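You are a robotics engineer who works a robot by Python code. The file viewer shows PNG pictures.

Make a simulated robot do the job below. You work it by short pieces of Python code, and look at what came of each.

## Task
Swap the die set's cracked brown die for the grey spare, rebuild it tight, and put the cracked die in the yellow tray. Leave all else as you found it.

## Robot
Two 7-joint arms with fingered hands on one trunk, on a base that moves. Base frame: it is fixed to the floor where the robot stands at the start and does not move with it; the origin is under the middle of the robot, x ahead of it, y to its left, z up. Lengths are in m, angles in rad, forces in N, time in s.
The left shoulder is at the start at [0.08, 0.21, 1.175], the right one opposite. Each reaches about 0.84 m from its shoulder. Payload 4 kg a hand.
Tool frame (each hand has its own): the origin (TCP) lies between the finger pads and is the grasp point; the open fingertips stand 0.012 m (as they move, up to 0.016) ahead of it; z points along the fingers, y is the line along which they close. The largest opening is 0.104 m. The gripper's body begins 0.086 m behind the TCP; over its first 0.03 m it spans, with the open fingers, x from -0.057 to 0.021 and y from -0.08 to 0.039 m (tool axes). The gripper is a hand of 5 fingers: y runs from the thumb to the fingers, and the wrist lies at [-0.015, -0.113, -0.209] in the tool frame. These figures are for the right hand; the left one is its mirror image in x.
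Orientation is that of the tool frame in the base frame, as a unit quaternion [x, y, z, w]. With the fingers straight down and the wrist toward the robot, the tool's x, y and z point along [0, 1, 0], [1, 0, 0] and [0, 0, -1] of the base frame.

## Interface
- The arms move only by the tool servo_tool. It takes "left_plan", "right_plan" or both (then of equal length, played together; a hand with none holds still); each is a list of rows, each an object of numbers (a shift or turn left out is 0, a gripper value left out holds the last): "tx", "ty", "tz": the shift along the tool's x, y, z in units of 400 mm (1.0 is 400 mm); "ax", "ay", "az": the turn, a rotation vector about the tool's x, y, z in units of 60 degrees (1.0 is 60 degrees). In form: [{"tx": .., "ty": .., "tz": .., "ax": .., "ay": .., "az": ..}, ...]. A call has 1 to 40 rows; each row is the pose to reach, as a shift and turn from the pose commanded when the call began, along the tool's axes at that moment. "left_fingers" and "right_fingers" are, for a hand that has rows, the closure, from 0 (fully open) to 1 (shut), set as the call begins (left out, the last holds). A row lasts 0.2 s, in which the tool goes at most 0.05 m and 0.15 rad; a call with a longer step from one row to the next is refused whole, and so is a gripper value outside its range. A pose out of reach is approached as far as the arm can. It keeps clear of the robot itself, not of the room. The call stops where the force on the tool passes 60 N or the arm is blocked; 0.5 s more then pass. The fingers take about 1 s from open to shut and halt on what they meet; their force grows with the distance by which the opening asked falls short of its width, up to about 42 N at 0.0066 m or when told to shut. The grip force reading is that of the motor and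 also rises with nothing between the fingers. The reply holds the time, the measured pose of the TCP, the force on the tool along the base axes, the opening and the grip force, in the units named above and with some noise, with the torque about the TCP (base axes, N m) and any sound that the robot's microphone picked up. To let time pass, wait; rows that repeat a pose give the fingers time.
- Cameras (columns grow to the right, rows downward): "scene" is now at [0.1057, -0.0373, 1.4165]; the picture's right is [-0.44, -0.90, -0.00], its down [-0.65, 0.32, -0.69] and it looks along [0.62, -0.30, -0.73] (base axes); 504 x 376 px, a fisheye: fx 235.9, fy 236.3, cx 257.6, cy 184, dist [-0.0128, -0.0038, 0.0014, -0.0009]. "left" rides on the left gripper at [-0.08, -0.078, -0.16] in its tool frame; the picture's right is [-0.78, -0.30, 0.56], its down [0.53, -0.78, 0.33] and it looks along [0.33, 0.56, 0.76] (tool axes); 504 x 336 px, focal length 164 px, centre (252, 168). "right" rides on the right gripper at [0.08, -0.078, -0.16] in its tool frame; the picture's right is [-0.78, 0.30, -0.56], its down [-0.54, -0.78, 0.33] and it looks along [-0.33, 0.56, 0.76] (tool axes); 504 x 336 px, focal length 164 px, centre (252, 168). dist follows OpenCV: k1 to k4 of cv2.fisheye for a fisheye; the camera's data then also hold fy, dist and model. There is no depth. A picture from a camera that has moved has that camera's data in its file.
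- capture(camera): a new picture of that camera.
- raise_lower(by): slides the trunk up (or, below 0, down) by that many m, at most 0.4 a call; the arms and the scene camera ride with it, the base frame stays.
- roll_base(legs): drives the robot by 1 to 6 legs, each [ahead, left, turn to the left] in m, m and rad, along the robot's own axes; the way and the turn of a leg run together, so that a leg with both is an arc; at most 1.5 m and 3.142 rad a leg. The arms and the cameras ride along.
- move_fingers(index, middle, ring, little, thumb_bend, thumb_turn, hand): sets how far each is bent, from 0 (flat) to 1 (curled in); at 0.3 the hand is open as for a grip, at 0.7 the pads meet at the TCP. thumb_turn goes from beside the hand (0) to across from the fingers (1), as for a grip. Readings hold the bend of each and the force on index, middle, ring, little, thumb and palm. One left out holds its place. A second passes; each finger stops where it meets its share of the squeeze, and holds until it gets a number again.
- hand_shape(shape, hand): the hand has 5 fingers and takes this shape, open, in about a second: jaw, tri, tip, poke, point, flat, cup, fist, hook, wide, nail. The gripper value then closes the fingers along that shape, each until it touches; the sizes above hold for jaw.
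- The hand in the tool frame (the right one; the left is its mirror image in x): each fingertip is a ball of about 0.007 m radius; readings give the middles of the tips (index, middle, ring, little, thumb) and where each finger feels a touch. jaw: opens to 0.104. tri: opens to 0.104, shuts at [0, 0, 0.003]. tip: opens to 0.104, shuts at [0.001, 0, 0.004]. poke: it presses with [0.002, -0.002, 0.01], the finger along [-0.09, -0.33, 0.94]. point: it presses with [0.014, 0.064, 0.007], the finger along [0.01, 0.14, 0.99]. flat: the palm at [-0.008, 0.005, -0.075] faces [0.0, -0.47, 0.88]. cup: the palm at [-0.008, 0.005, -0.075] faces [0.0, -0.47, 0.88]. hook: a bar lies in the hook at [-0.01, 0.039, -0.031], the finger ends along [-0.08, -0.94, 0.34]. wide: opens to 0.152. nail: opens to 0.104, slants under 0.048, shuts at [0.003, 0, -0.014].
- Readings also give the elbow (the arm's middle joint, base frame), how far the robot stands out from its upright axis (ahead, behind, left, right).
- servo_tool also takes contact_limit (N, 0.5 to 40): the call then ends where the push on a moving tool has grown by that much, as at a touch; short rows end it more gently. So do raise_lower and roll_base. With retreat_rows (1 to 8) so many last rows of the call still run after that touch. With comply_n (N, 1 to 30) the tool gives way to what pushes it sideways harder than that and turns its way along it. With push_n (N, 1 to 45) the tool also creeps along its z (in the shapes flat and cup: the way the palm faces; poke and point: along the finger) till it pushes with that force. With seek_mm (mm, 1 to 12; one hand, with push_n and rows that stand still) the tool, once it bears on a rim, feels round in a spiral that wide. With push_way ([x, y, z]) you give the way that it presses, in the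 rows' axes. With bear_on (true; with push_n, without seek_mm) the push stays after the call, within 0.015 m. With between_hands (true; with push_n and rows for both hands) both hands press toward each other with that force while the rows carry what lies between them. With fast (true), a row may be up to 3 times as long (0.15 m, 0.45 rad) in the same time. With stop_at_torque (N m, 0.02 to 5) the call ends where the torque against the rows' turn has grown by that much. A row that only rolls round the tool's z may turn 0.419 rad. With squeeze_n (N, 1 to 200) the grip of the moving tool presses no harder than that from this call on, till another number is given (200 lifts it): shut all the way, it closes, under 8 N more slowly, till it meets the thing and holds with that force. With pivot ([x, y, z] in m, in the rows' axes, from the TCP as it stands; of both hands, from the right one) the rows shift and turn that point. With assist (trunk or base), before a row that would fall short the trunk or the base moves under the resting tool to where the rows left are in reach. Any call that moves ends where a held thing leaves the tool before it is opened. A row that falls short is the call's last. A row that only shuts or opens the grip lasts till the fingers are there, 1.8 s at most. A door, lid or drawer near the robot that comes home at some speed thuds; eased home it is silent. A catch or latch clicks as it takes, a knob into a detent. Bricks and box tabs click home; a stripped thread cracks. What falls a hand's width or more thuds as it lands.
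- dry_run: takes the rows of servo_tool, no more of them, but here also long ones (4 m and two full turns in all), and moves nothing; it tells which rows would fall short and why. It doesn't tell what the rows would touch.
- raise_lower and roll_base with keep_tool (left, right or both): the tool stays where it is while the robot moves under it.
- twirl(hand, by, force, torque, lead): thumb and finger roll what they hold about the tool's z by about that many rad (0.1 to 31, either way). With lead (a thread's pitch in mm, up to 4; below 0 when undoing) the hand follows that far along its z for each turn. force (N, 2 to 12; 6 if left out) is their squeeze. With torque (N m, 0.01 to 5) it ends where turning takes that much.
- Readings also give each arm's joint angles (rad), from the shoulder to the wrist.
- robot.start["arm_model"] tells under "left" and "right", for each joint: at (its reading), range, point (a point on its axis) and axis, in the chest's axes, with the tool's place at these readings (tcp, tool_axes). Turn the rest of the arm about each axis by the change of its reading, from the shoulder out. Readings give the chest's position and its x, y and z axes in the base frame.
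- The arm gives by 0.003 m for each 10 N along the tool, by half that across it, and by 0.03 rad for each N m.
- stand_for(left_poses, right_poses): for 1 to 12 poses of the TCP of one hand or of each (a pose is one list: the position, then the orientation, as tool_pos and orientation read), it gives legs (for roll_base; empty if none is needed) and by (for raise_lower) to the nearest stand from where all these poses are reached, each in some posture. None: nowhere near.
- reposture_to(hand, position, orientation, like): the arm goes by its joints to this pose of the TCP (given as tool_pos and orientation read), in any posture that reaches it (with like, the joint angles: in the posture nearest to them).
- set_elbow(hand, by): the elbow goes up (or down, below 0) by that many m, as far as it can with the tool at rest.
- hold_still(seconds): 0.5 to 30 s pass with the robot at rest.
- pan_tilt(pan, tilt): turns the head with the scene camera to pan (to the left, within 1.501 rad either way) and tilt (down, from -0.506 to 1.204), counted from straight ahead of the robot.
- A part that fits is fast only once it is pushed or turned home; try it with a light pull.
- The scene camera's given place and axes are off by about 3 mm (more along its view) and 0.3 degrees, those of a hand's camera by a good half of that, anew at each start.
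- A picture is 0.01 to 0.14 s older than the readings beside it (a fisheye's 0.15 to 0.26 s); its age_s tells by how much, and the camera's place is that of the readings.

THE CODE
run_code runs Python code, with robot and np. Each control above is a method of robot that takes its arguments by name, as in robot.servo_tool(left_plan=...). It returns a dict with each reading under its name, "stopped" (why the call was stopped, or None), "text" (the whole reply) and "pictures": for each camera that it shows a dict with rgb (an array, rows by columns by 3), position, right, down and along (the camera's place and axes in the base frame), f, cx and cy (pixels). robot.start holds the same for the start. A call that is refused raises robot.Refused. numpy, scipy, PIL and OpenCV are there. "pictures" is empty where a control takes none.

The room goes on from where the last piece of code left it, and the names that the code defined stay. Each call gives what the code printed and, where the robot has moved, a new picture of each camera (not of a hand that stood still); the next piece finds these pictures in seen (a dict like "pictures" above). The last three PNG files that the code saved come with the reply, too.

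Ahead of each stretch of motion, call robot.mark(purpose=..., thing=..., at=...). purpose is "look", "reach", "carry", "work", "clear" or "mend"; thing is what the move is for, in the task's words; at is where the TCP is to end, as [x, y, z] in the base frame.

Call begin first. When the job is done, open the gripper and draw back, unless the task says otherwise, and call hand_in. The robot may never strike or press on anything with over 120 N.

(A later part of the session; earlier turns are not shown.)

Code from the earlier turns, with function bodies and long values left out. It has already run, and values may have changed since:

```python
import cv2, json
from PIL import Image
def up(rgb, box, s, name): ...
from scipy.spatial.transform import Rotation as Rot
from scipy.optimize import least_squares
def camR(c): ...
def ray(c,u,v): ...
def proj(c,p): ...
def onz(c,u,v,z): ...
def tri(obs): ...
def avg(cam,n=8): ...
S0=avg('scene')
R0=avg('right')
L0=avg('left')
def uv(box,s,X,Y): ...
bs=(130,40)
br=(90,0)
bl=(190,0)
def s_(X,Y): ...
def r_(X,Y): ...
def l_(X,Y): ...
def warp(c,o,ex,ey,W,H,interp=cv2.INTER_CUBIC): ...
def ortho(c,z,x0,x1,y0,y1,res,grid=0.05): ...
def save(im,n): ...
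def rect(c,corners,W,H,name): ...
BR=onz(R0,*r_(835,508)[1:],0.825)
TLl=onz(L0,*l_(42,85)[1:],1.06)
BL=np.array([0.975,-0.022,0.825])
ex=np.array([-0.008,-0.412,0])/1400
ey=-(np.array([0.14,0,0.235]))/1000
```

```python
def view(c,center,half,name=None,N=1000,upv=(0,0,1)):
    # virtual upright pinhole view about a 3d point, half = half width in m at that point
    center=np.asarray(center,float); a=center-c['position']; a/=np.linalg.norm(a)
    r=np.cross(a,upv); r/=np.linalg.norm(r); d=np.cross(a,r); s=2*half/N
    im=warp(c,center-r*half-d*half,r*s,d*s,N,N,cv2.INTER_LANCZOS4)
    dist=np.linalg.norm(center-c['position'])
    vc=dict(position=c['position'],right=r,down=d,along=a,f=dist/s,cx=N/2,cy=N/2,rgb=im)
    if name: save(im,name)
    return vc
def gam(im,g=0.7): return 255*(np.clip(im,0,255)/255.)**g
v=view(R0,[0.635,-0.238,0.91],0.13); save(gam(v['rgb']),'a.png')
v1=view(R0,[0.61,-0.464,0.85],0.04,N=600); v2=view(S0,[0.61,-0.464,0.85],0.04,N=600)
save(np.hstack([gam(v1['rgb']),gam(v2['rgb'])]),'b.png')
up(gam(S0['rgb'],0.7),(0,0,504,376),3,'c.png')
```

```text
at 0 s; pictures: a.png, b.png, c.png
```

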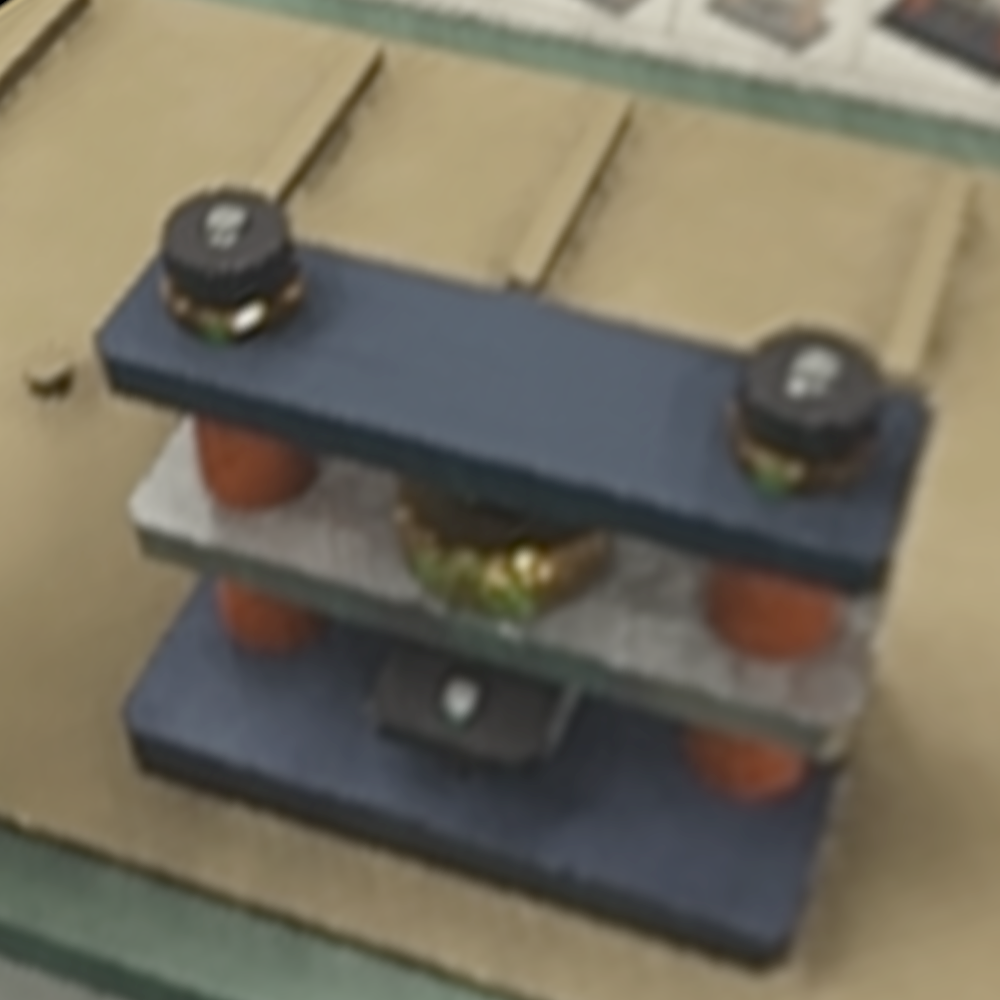

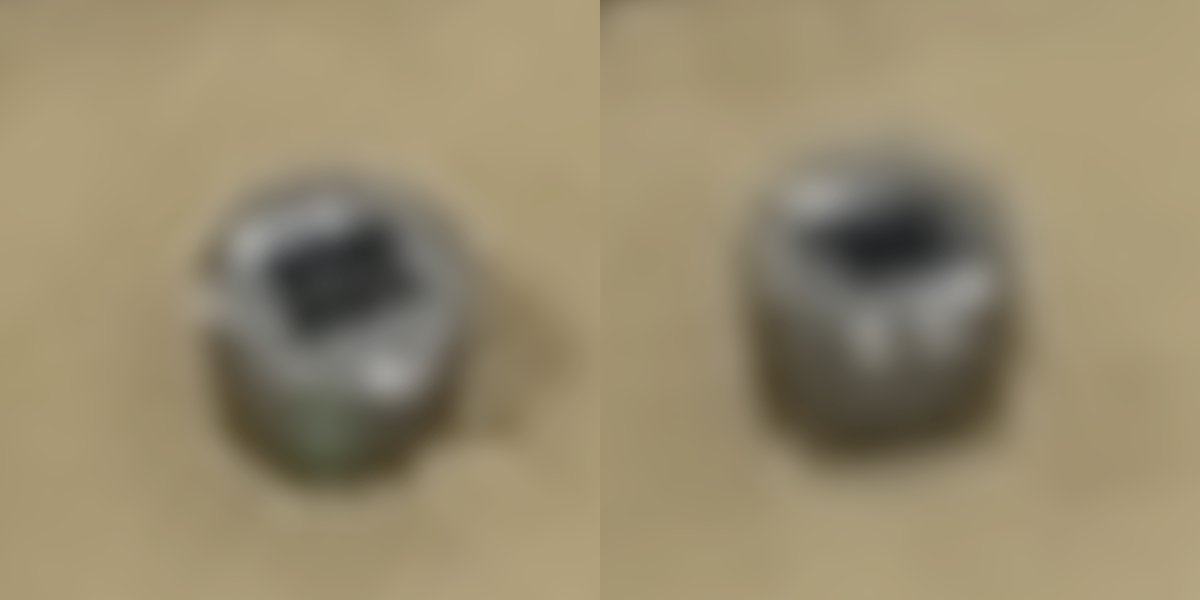

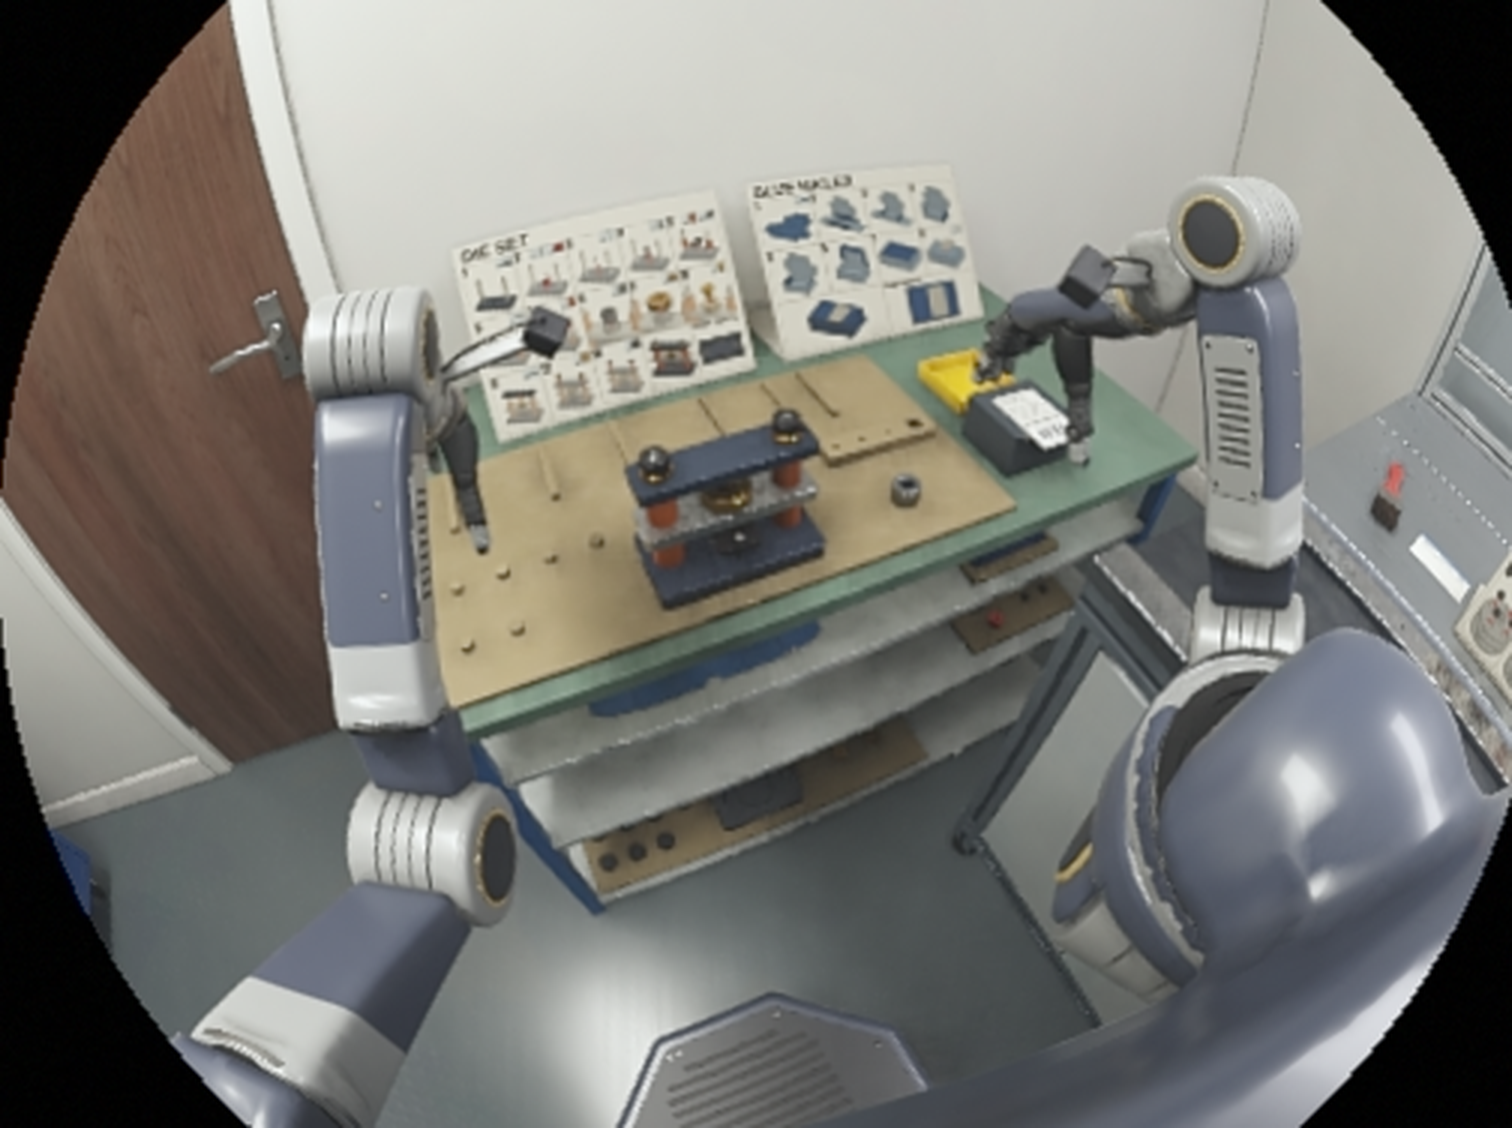

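```python
print('cart leg',onz(S0,965/3,850/3,0), 'bench leg',onz(S0,600/3,912/3,0))
for z in (0.7,0.75,0.8): print('cart corner',z,onz(S0,1090/3,555/3,z),onz(S0,1120/3,543/3,z),onz(S0,1200/3,660/3,z))
print('base front',onz(S0,772/3,993/3,0.25),onz(S0,660/3,1040/3,0.25),onz(S0,893/3,1035/3,0.25))
for z in (0.82,0.85): print('tray',[onz(S0,*s_(X,Y)[1:],z) for X,Y in ((880,405),(975,385),(950,480),(1040,430))])
qd=[0.70711,0.70711,0,0]
def Rz(yaw): return Rot.from_euler('z',yaw)*Rot.from_quat(qd)
def pose(p,yaw=0): return list(map(float,p))+list(map(float,Rz(yaw).as_quat()))
lp=[pose([0.637,-0.167,0.975]),pose([0.637,-0.167,1.03]),pose([0.715,-0.1,0.85]),pose([0.715,0.02,0.85]),pose([0.635,-0.238,1.03]),pose([0.87,-0.25,0.85]),pose([0.87,-0.25,0.95])]
rp=[pose([0.633,-0.31,0.975]),pose([0.633,-0.31,1.03]),pose([0.635,-0.238,0.92]),pose([0.61,-0.464,0.85]),pose([0.73,-0.56,0.89]),pose([0.79,-0.7,0.88]),pose([0.79,-0.7,1.0])]
print(robot.stand_for(left_poses=lp,right_poses=rp))
print(robot.stand_for(left_poses=lp[:5],right_poses=rp))
```

```text
cart leg [ 0.3575 -0.6089  0.    ] bench leg [0.5654 0.1267 0.    ]
cart corner 0.7 [ 0.5016 -0.7557  0.7   ] [ 0.4971 -0.8227  0.7   ] [ 0.2705 -0.7752  0.7   ]
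cart corner 0.75 [ 0.474  -0.7056  0.75  ] [ 0.4698 -0.7678  0.75  ] [ 0.259  -0.7237  0.75  ]
cart corner 0.8 [ 0.4464 -0.6555  0.8   ] [ 0.4425 -0.713   0.8   ] [ 0.2475 -0.6723  0.8   ]
base front [ 0.2448 -0.1032  0.25  ] [0.2426 0.09   0.25  ] [ 0.092  -0.2371  0.25  ]
tray [array([ 0.894 , -0.6829,  0.82  ]), array([ 0.8905, -0.8031,  0.82  ]), array([ 0.7601, -0.6675,  0.82  ]), array([ 0.7954, -0.8113,  0.82  ])]
tray [array([ 0.8544, -0.6504,  0.85  ]), array([ 0.851 , -0.7646,  0.85  ]), array([ 0.7272, -0.6358,  0.85  ]), array([ 0.7607, -0.7724,  0.85  ])]
{'stopped': None, 'text': 'legs: [[0.225, -0.225, 0.0]]\nby: 0.0', 'legs': [[0.225, -0.225, 0.0]], 'by': 0.0, 'pictures': {}}
{'stopped': None, 'text': 'legs: [[0.225, -0.225, 0.0]]\nby: 0.0', 'legs': [[0.225, -0.225, 0.0]], 'by': 0.0, 'pictures': {}}
at 0 s; pictures: scene
```

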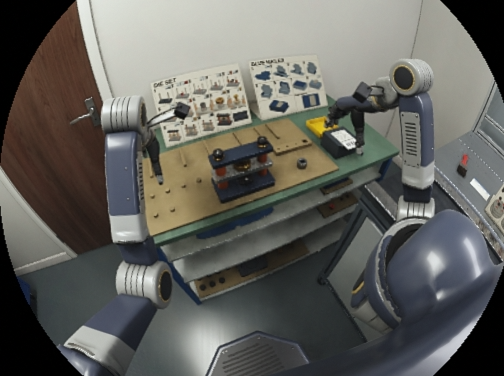

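```python
AM=robot.start['arm_model']
def fk(hand,q):
    m=AM[hand]; R=np.eye(3); t=np.zeros(3); pts=[]
    for i in range(7):
        p=np.array(m['point'][i]); a=np.array(m['axis'][i]); a=a/np.linalg.norm(a)
        pts.append(R@p+t)
        Ri=Rot.from_rotvec(a*(q[i]-m['at'][i])).as_matrix()
        t=R@(p-Ri@p)+t; R=R@Ri
    return R@np.array(m['tcp'])+t, R@np.array(m['tool_axes']).T, pts
def ik(hand,p,R,chest,q0=None):
    m=AM[hand]; rg=np.array(m['range']); mid=rg.mean(1); hw=(rg[:,1]-rg[:,0])/2
    q0=np.clip(m['at'] if q0 is None else q0,rg[:,0]+0.02,rg[:,1]-0.02)
    def f(q):
        pp,RR,_=fk(hand,q)
        return np.r_[(pp+chest-p)*100,Rot.from_matrix(RR@R.T).as_rotvec()*20,0.1*((q-mid)/hw)**4]
    s=least_squares(f,q0,bounds=(rg[:,0],rg[:,1]),max_nfev=60)
    e=f(s.x); return s.x,np.linalg.norm(e[:3])/100,np.linalg.norm(e[3:6])/20,np.min(np.minimum(s.x-rg[:,0],rg[:,1]-s.x))
import time
t0=time.time()
tests=[('left',[0.637,-0.167,1.03],0),('left',[0.637,-0.167,1.03],-0.5),('left',[0.715,-0.1,0.845],-0.3),('left',[0.635,-0.238,1.03],0),('left',[0.87,-0.25,0.85],0),('left',[0.87,-0.01,0.85],0),
('right',[0.633,-0.31,1.03],0),('right',[0.633,-0.31,1.03],0.5),('right',[0.635,-0.238,0.92],0),('right',[0.61,-0.464,0.85],0),('right',[0.87,-0.25,0.85],0),('right',[0.73,-0.56,0.89],0),('right',[0.79,-0.7,0.88],-0.4)]
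for st in ([0.19,-0.225,1.175],[0.19,-0.225,1.25]):
    print(st)
    for h,p,y in tests:
        q,ep,er,mg=ik(h,np.array(p),Rz(y).as_matrix(),np.array(st))
        print(h,p,y,np.round(q,2),round(ep,4),round(er,3),round(mg,2),np.round(fk(h,q)[2][3]+st,2))
print(time.time()-t0)
```

```text
[0.19, -0.225, 1.175]
left [0.637, -0.167, 1.03] 0 [-1.22  1.09  0.89  1.97 -1.01 -1.74 -0.33] 0.0001 0.0 0.26 [ 0.34 -0.26  1.03]
left [0.637, -0.167, 1.03] -0.5 [-1.18  1.33  1.13  1.97 -0.9  -1.77 -1.  ] 0.0 0.0 0.24 [ 0.36 -0.29  1.1 ]
left [0.715, -0.1, 0.845] -0.3 [-0.24  0.39  0.16  1.7   0.08 -1.45 -0.21] 0.0 0.0 0.56 [ 0.36 -0.04  0.89]
left [0.635, -0.238, 1.03] 0 [-1.38  1.15  0.91  1.82 -1.12 -1.63 -0.13] 0.0 0.0 0.38 [ 0.3  -0.28  1.04]
left [0.87, -0.25, 0.85] 0 [-0.49  1.01  0.18  0.7  -0.4  -1.11  0.41] 0.0 0.0 0.67 [ 0.48 -0.13  1.  ]
left [0.87, -0.01, 0.85] 0 [-0.12  0.84  0.31  1.02 -0.14 -1.2  -0.16] 0.0 0.0 0.81 [ 0.48 -0.04  0.96]
right [0.633, -0.31, 1.03] 0 [ 0.63  1.73 -1.4   2.03  1.15 -1.55  1.4 ] 0.0 0.0 0.44 [ 0.5  -0.62  1.22]
right [0.633, -0.31, 1.03] 0.5 [ 0.76  1.48 -1.25  2.02  1.2  -1.41  0.71] 0.0 0.0 0.55 [ 0.47 -0.65  1.14]
right [0.635, -0.238, 0.92] 0 [ 0.33  1.53 -1.73  1.9   0.84 -1.47  1.66] 0.0 0.0 0.54 [ 0.54 -0.55  1.17]
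right [0.61, -0.464, 0.85] 0 [ 0.72  0.06 -0.54  2.11  0.13 -1.52 -0.13] 0.0 0.0 0.46 [ 0.26 -0.44  0.88]
right [0.87, -0.25, 0.85] 0 [ 0.06  1.15 -1.14  0.85  0.54 -1.1   0.8 ] 0.0 0.0 0.81 [ 0.54 -0.47  1.05]
right [0.73, -0.56, 0.89] 0 [ 1.    0.74 -0.89  1.62  0.59 -1.41  0.06] 0.0 0.0 0.6 [ 0.36 -0.6   0.95]
right [0.79, -0.7, 0.88] -0.4 [ 0.96  0.98 -0.88  1.14  0.56 -1.2   0.26] 0.0 0.0 0.81 [ 0.39 -0.64  1.  ]
[0.19, -0.225, 1.25]
left [0.637, -0.167, 1.03] 0 [-1.31  0.85  1.04  1.99 -0.81 -1.61 -0.21] 0.0 0.0 0.4 [ 0.31 -0.23  1.04]
left [0.637, -0.167, 1.03] -0.5 [-0.83  0.63  0.64  2.   -0.17 -1.89 -0.44] 0.0 0.0 0.12 [ 0.37 -0.14  1.  ]
left [0.715, -0.1, 0.845] -0.3 [-0.19  0.27  0.1   1.56  0.11 -1.21 -0.22] 0.0 0.0 0.8 [ 0.33 -0.03  0.96]
left [0.635, -0.238, 1.03] 0 [-1.18  0.71  0.63  1.85 -0.72 -1.74  0.17] 0.0 0.0 0.27 [ 0.33 -0.19  1.01]
left [0.87, -0.25, 0.85] 0 [-0.35  0.98 -0.28  0.51 -0.13 -0.92  0.62] 0.0 0.0 0.48 [ 0.49 -0.09  1.07]
left [0.87, -0.01, 0.85] 0 [-0.03  0.76  0.15  0.88 -0.05 -0.99 -0.1 ] 0.0 0.0 0.85 [ 0.46 -0.02  1.02]
right [0.633, -0.31, 1.03] 0 [ 0.63  1.47 -1.56  2.06  0.85 -1.53  1.43] 0.0 0.0 0.48 [ 0.5  -0.62  1.22]
right [0.633, -0.31, 1.03] 0.5 [ 0.75  1.04 -1.27  2.04  0.84 -1.5   0.54] 0.0 0.0 0.51 [ 0.44 -0.62  1.1 ]
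right [0.635, -0.238, 0.92] 0 [ 0.4   0.95 -1.59  1.83  0.34 -1.57  1.35] 0.0 0.0 0.44 [ 0.49 -0.55  1.08]
right [0.61, -0.464, 0.85] 0 [ 0.77 -0.11 -0.53  1.95  0.11 -1.24 -0.26] 0.0 0.0 0.61 [ 0.22 -0.41  0.95]
right [0.87, -0.25, 0.85] 0 [-0.03  1.   -0.98  0.68  0.36 -0.94  0.75] 0.0 0.0 0.65 [ 0.51 -0.44  1.08]
right [0.73, -0.56, 0.89] 0 [ 0.96  0.55 -0.83  1.52  0.47 -1.25 -0.08] 0.0 0.0 0.76 [ 0.34 -0.56  0.99]
right [0.79, -0.7, 0.88] -0.4 [ 0.8   0.78 -0.55  1.03  0.33 -1.08  0.08] 0.0 0.0 0.93 [ 0.4  -0.58  1.03]
9.296932935714722
at 0 s; pictures: none, as the robot has not moved
```

```python
ST={}
def upd(r):
    for k,v in r.items():
        if k not in('pictures','text'): ST[k]=v
    return r
upd(robot.start)
robot.mark(purpose='reach',thing='die set',at=[0.607,-0.645,1.16])
r=upd(robot.raise_lower(by=0.06)); print(r['stopped'])
r=upd(robot.roll_base(legs=[[0.19,-0.225,0.0]])); print(r['stopped'])
r=upd(robot.pan_tilt(pan=-0.08,tilt=0.92)); print(r['text'])
```

```text
None
None
time_s: 5.2
left_tool_pos: [0.7831, -0.2191, 1.0991]
left_orientation: [0.707, 0.707, 0.0, -0.001]
left_force: [-0.7, -0.3, 0.7]
left_moment: [0.0, 0.02, 0.05]
left_gripper_width: 0.1037
left_grasp_force: 0.0
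left_shape: jaw
left_bend: [0.3, 0.3, 0.3, 0.3, 0.3, 0.97]
left_finger forces: [0.1, 0.0, 0.0, 0.0, 0.1, 0.0]
left_fingertips: [[-0.006, 0.0583, 0.0031], [0.0109, 0.0586, 0.0037], [0.0287, 0.0601, -0.0006], [0.0428, 0.0567, -0.0188], [-0.0006, -0.0588, 0.0019]]
left_joint angles: [-0.461, 1.068, 0.028, 1.346, -0.291, -1.803, 0.281]
left_elbow: [0.4972, -0.1255, 1.0702]
right_tool_pos: [0.6083, -0.6452, 1.1607]
right_orientation: [0.708, 0.706, 0.001, -0.001]
right_force: [0.2, 0.3, 0.1]
right_moment: [0.0, 0.04, -0.02]
right_gripper_width: 0.1037
right_grasp_force: 0.0
right_shape: jaw
right_bend: [0.3, 0.3, 0.3, 0.3, 0.3, 0.97]
right_finger forces: [0.0, 0.1, 0.2, 0.1, 0.1, 0.0]
right_fingertips: [[0.0062, 0.0582, 0.0029], [-0.0109, 0.0593, 0.0044], [-0.0282, 0.059, -0.0004], [-0.0433, 0.0573, -0.0182], [-0.0007, -0.0586, 0.002]]
right_joint angles: [1.192, 1.171, -0.473, 1.794, 1.073, -2.014, 0.045]
right_elbow: [0.3608, -0.6895, 1.1023]
trunk travel left (down, up): [-0.61, 0.23]
robot x, y, heading: [0.1905, -0.2209, -0.004]
stands out: [0.668, 0.27, 0.295, 0.532]
chest position: [0.194, -0.2264, 1.2357]
chest axes: [[1.0, -0.0015, -0.0026], [0.0015, 1.0, 0.0016], [0.0026, -0.0016, 1.0]]
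head pan, tilt: [-0.082, 0.922]
at 5 s; pictures: scene, right, left
```

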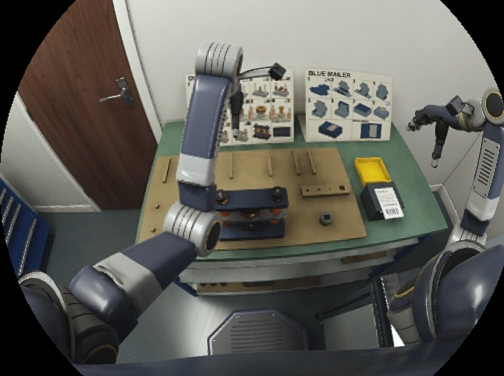

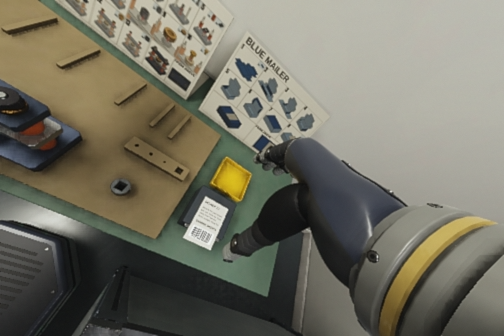

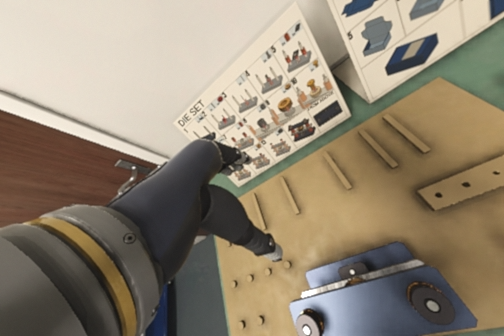

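```python
S1=avg('scene'); R1=avg('right'); L1=avg('left')
for n,c in (('a.png',S1),('b.png',R1),('c.png',L1)):
    save(ortho(c,0.83,0.45,1.05,-0.85,0.25,0.0008),n)
```

```text
at 5 s; pictures: a.png, b.png, c.png
```

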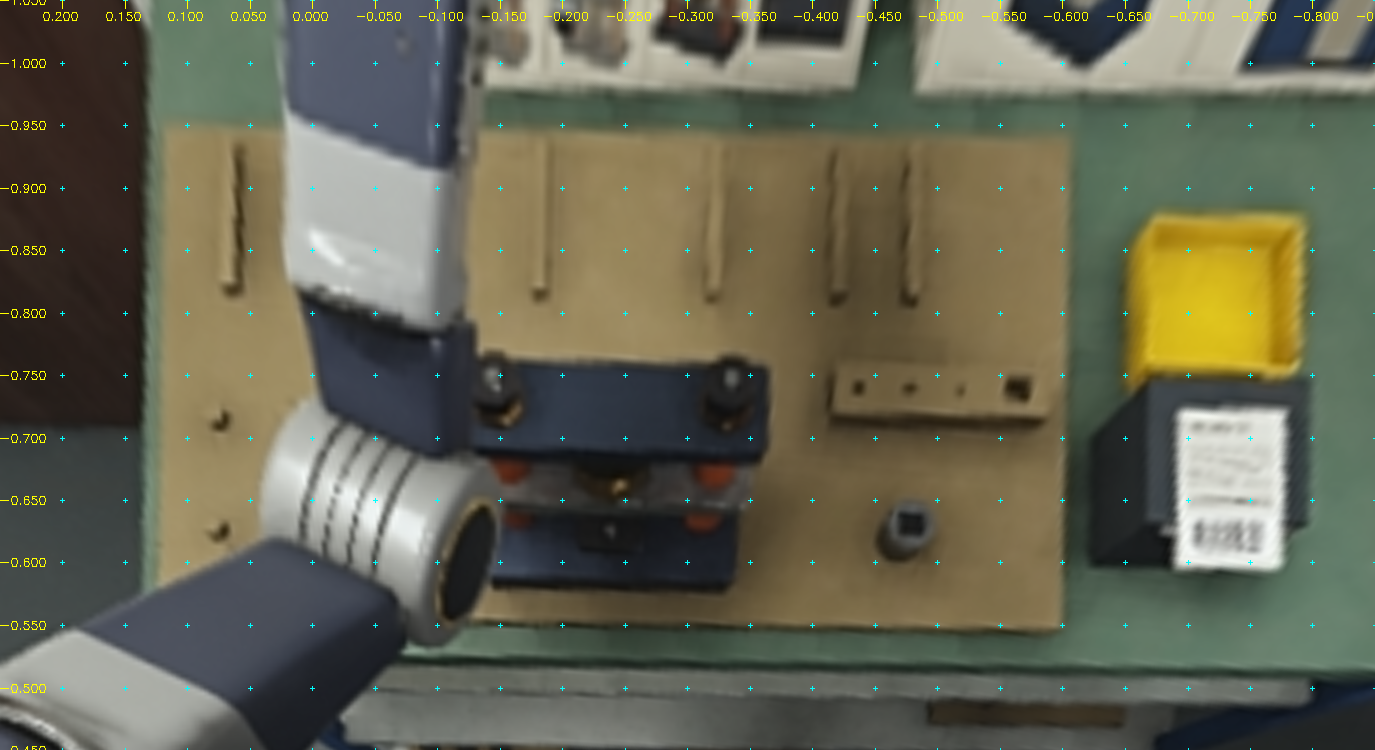

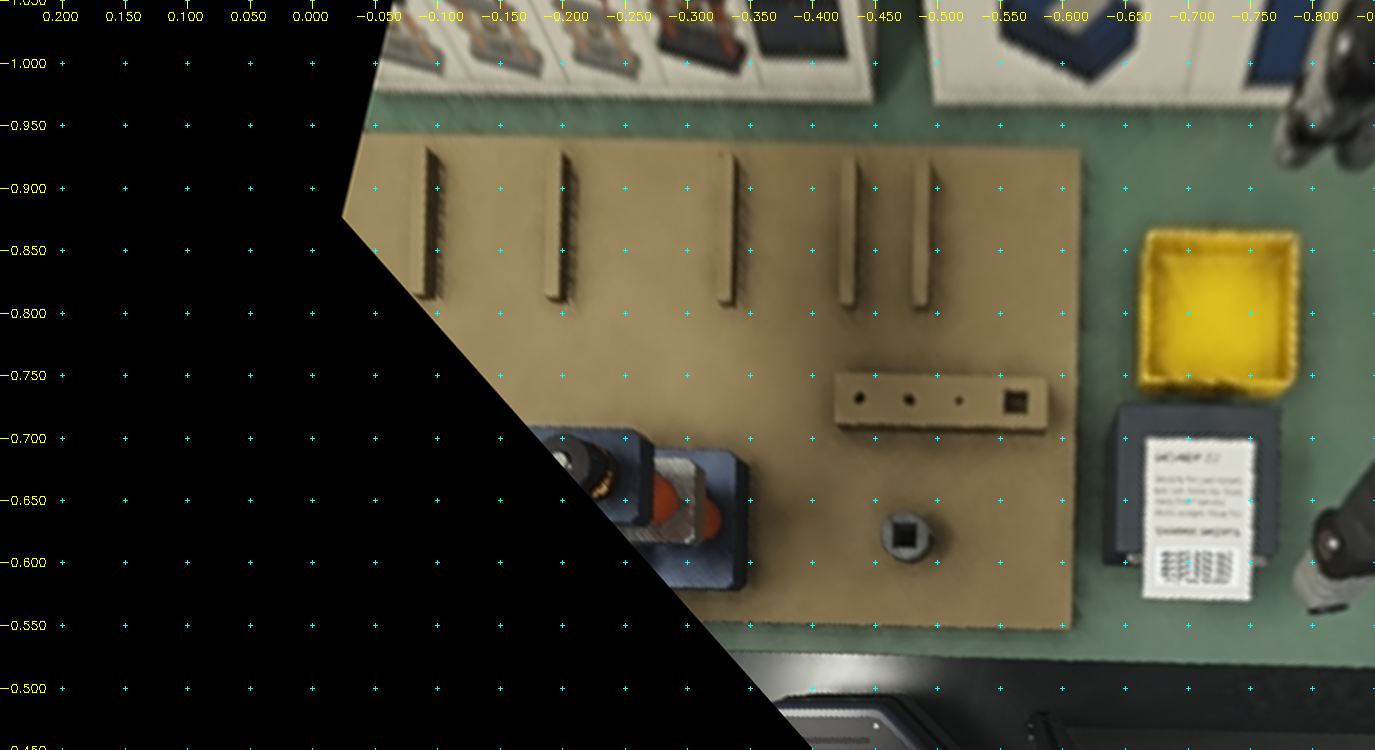

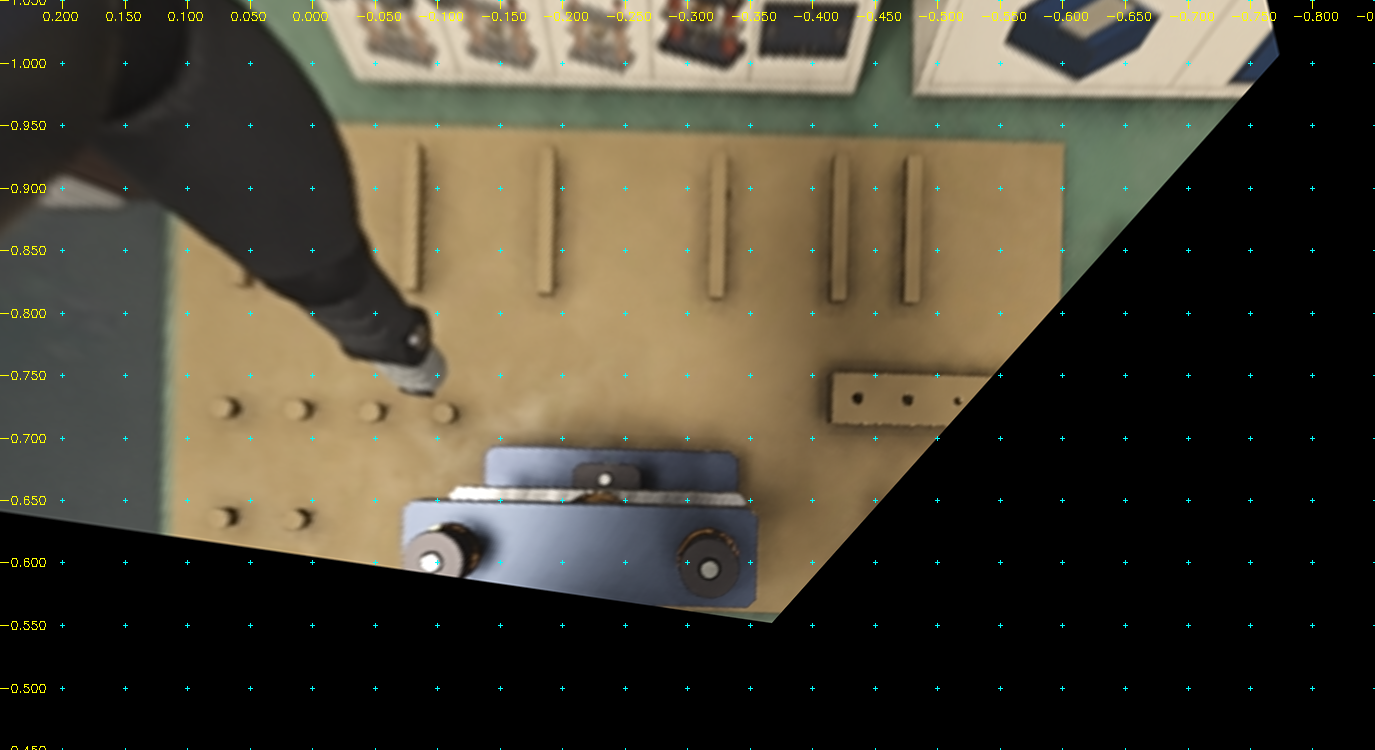

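```python
BL=np.array([0.975,-0.022,0.825]); ex=np.array([-0.008,-0.412,0])/1400; ey=-(np.array([0.195,0,0.235]))/1000
save(warp(L1,BL-ey*1050-ex*30,ex,ey,1500,1100,cv2.INTER_LANCZOS4),'a.png')
v=view(L1,[0.635,-0.238,0.93],0.13,upv=(1,0,0),N=800); v2=view(S1,[0.635,-0.238,0.91],0.13,N=800); save(np.hstack([gam(v['rgb']),gam(v2['rgb'])]),'b.png')
v1=view(R1,[0.61,-0.464,0.85],0.04,N=600); v2=view(S1,[0.61,-0.464,0.85],0.04,N=600)
save(np.hstack([gam(v1['rgb']),gam(v2['rgb'])]),'c.png')
```

```text
at 5 s; pictures: a.png, b.png, c.png
```

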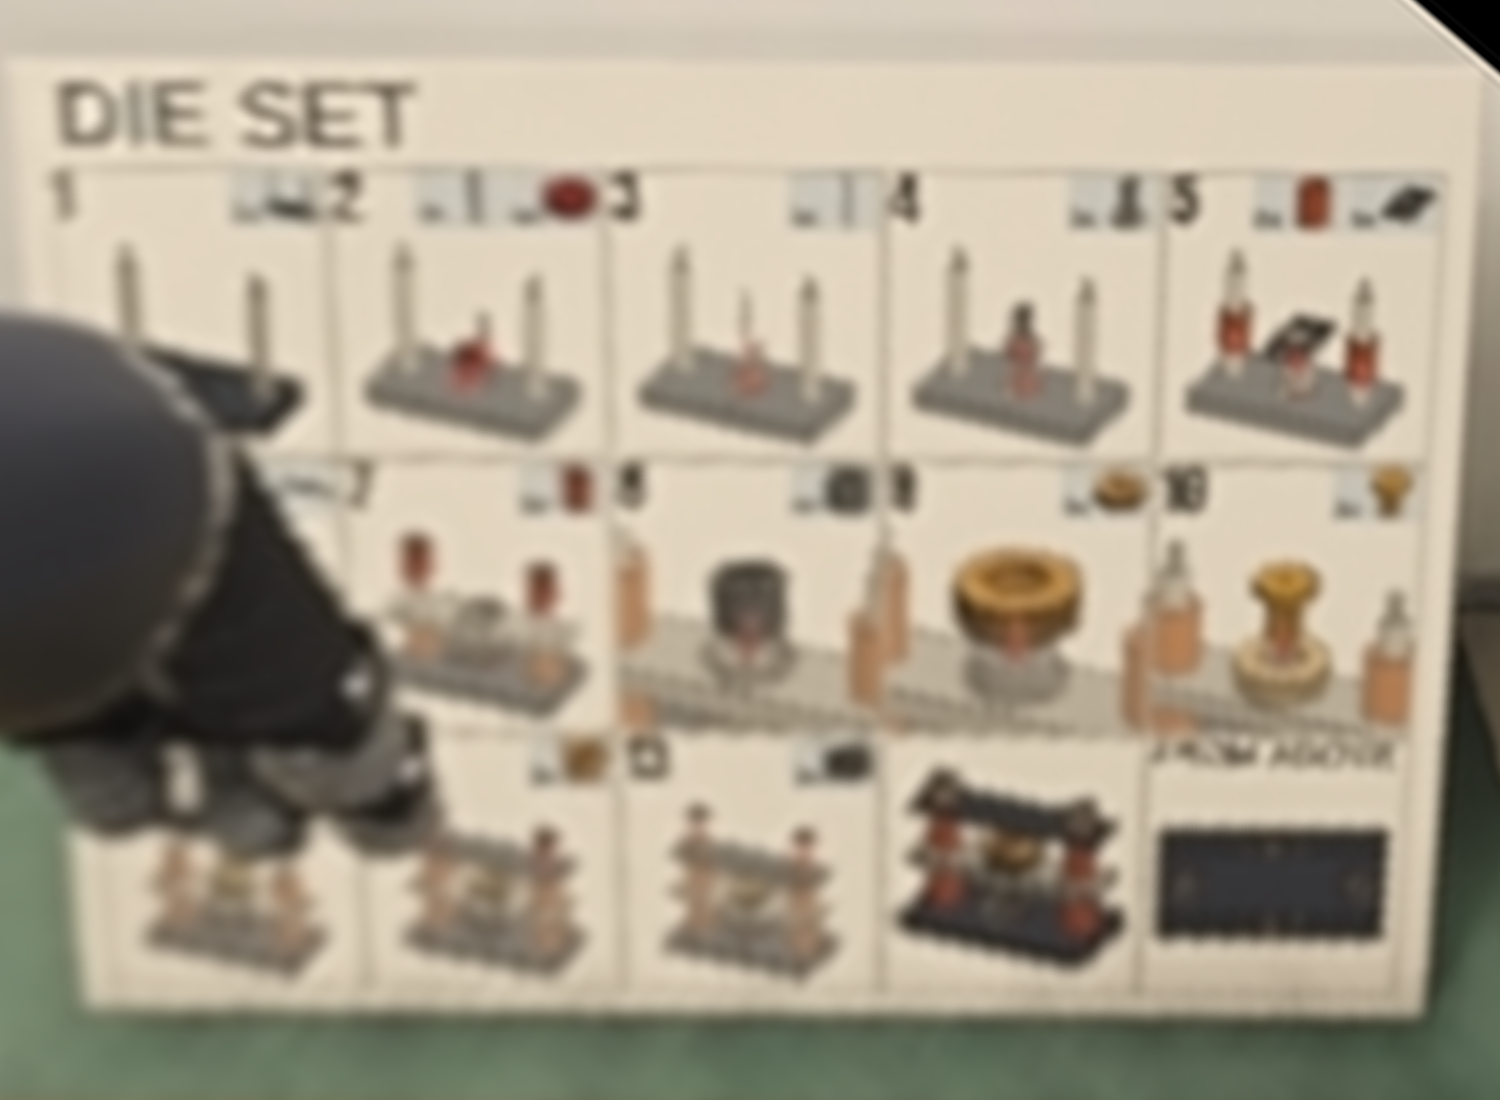

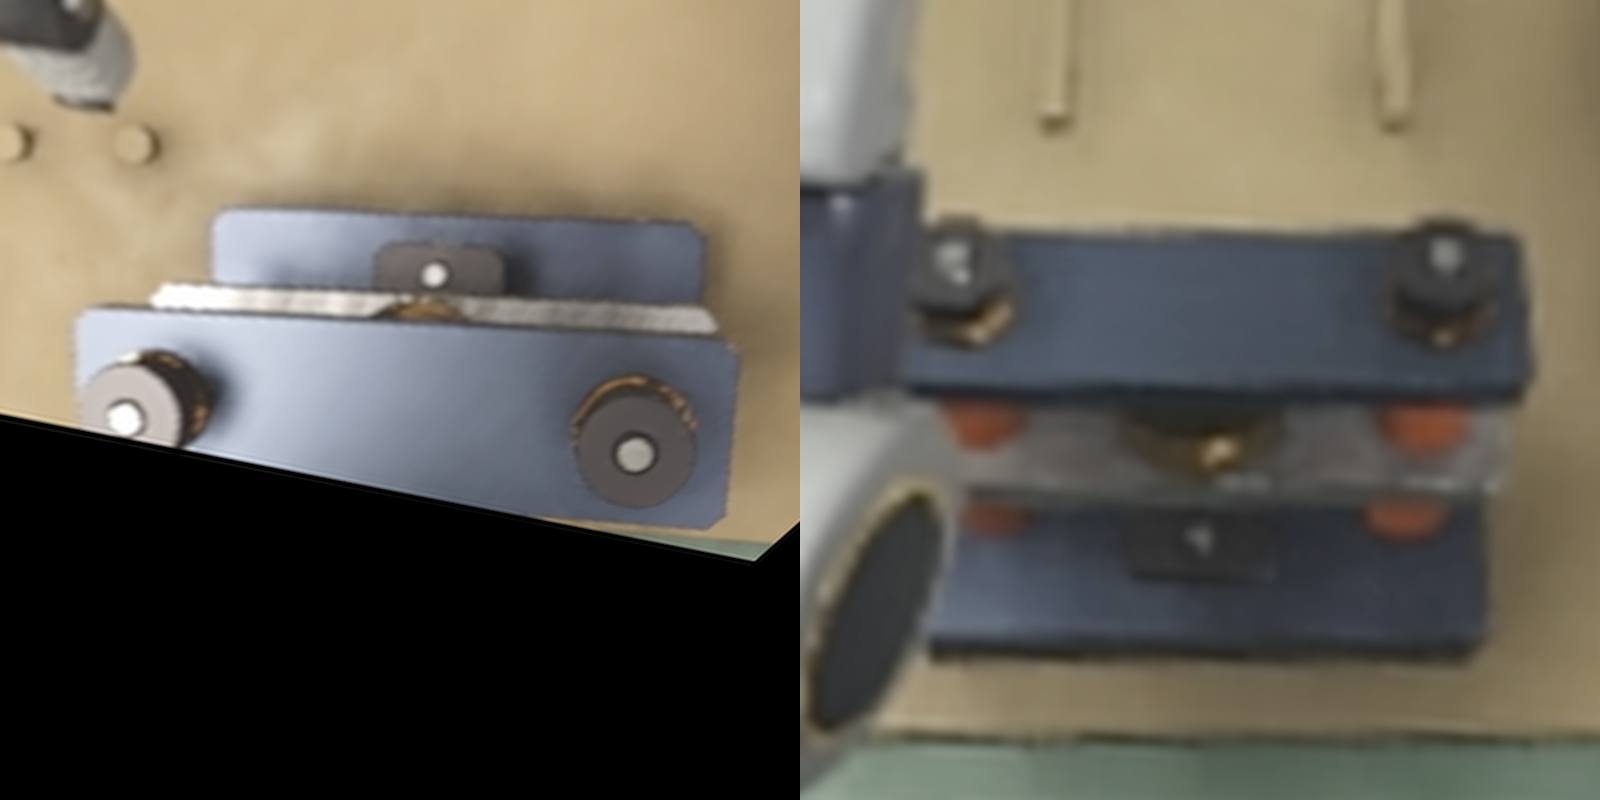

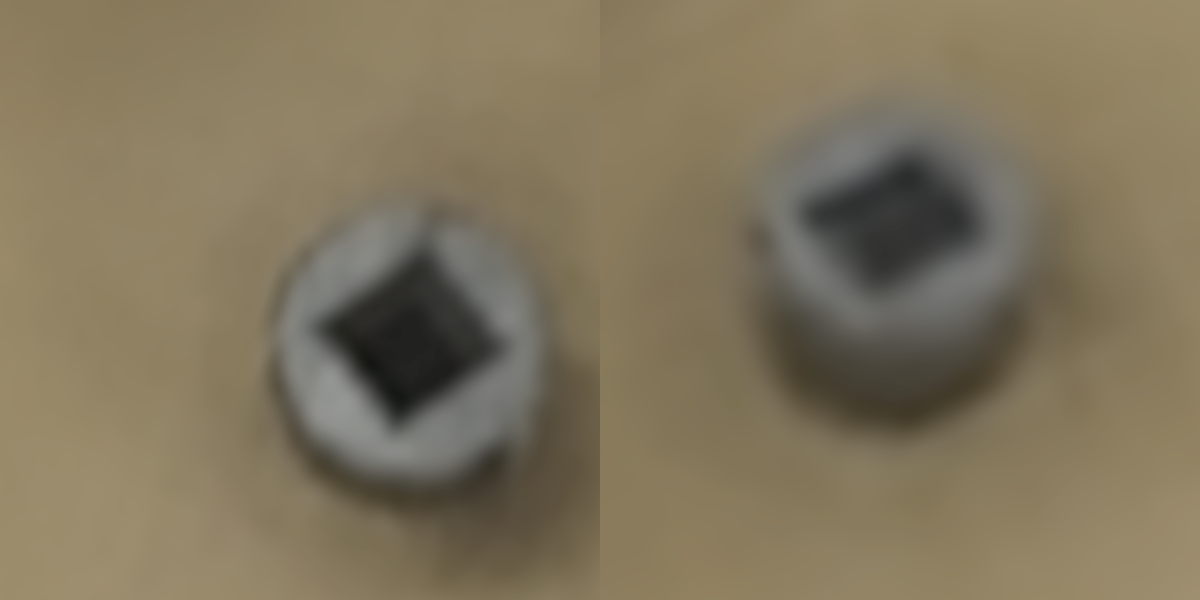

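```python
def tile(items,half=0.025,N=300,cols=4,name='a.png',g=0.75):
    ims=[]
    for c,p,lab in items:
        W=N; res=2*half/N
        im=gam(warp(c,[p[0]+half,p[1]+half,p[2]],[0,-res,0],[-res,0,0],N,N,cv2.INTER_LANCZOS4),g).astype(np.uint8).copy()
        cv2.drawMarker(im,(N//2,N//2),(255,0,255),cv2.MARKER_CROSS,12,1)
        cv2.putText(im,lab,(3,14),0,0.5,(255,255,0),1); im[-1]=255; im[:,-1]=255
        ims.append(im)
    while len(ims)%cols: ims.append(np.zeros_like(ims[0]))
    save(np.vstack([np.hstack(ims[i:i+cols]) for i in range(0,len(ims),cols)]),name)
CAMS=dict(S0=S0,R0=R0,L0=L0,S1=S1,R1=R1,L1=L1)
PT=dict(postL=[0.637,-0.167,0.987],postR=[0.634,-0.311,0.987],pinF=[0.602,-0.238,0.868],h1=[0.728,-0.435,0.84],h2=[0.727,-0.475,0.84],hsq=[0.726,-0.56,0.84],spare=[0.612,-0.467,0.857],
 peg1=[0.712,-0.10,0.835],peg2=[0.713,-0.043,0.835],peg3=[0.714,0.015,0.835],peg5=[0.626,0.015,0.835])
def vis(c,p):
    q=proj(c,p); h,w=c['rgb'].shape[:2]
    return 2<q[0]<w-2 and 2<q[1]<h-2 and (np.array(p)-c['position'])@c['along']>0
items=[(c,p,n+' '+cn) for n,p in PT.items() for cn,c in CAMS.items() if vis(c,p)]
print(len(items))
tile(items[:24],N=250,cols=6,name='a.png'); tile(items[24:48],N=250,cols=6,name='b.png'); tile(items[48:],N=250,cols=6,name='c.png')
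```

```text
52
at 5 s; pictures: a.png, b.png, c.png
```

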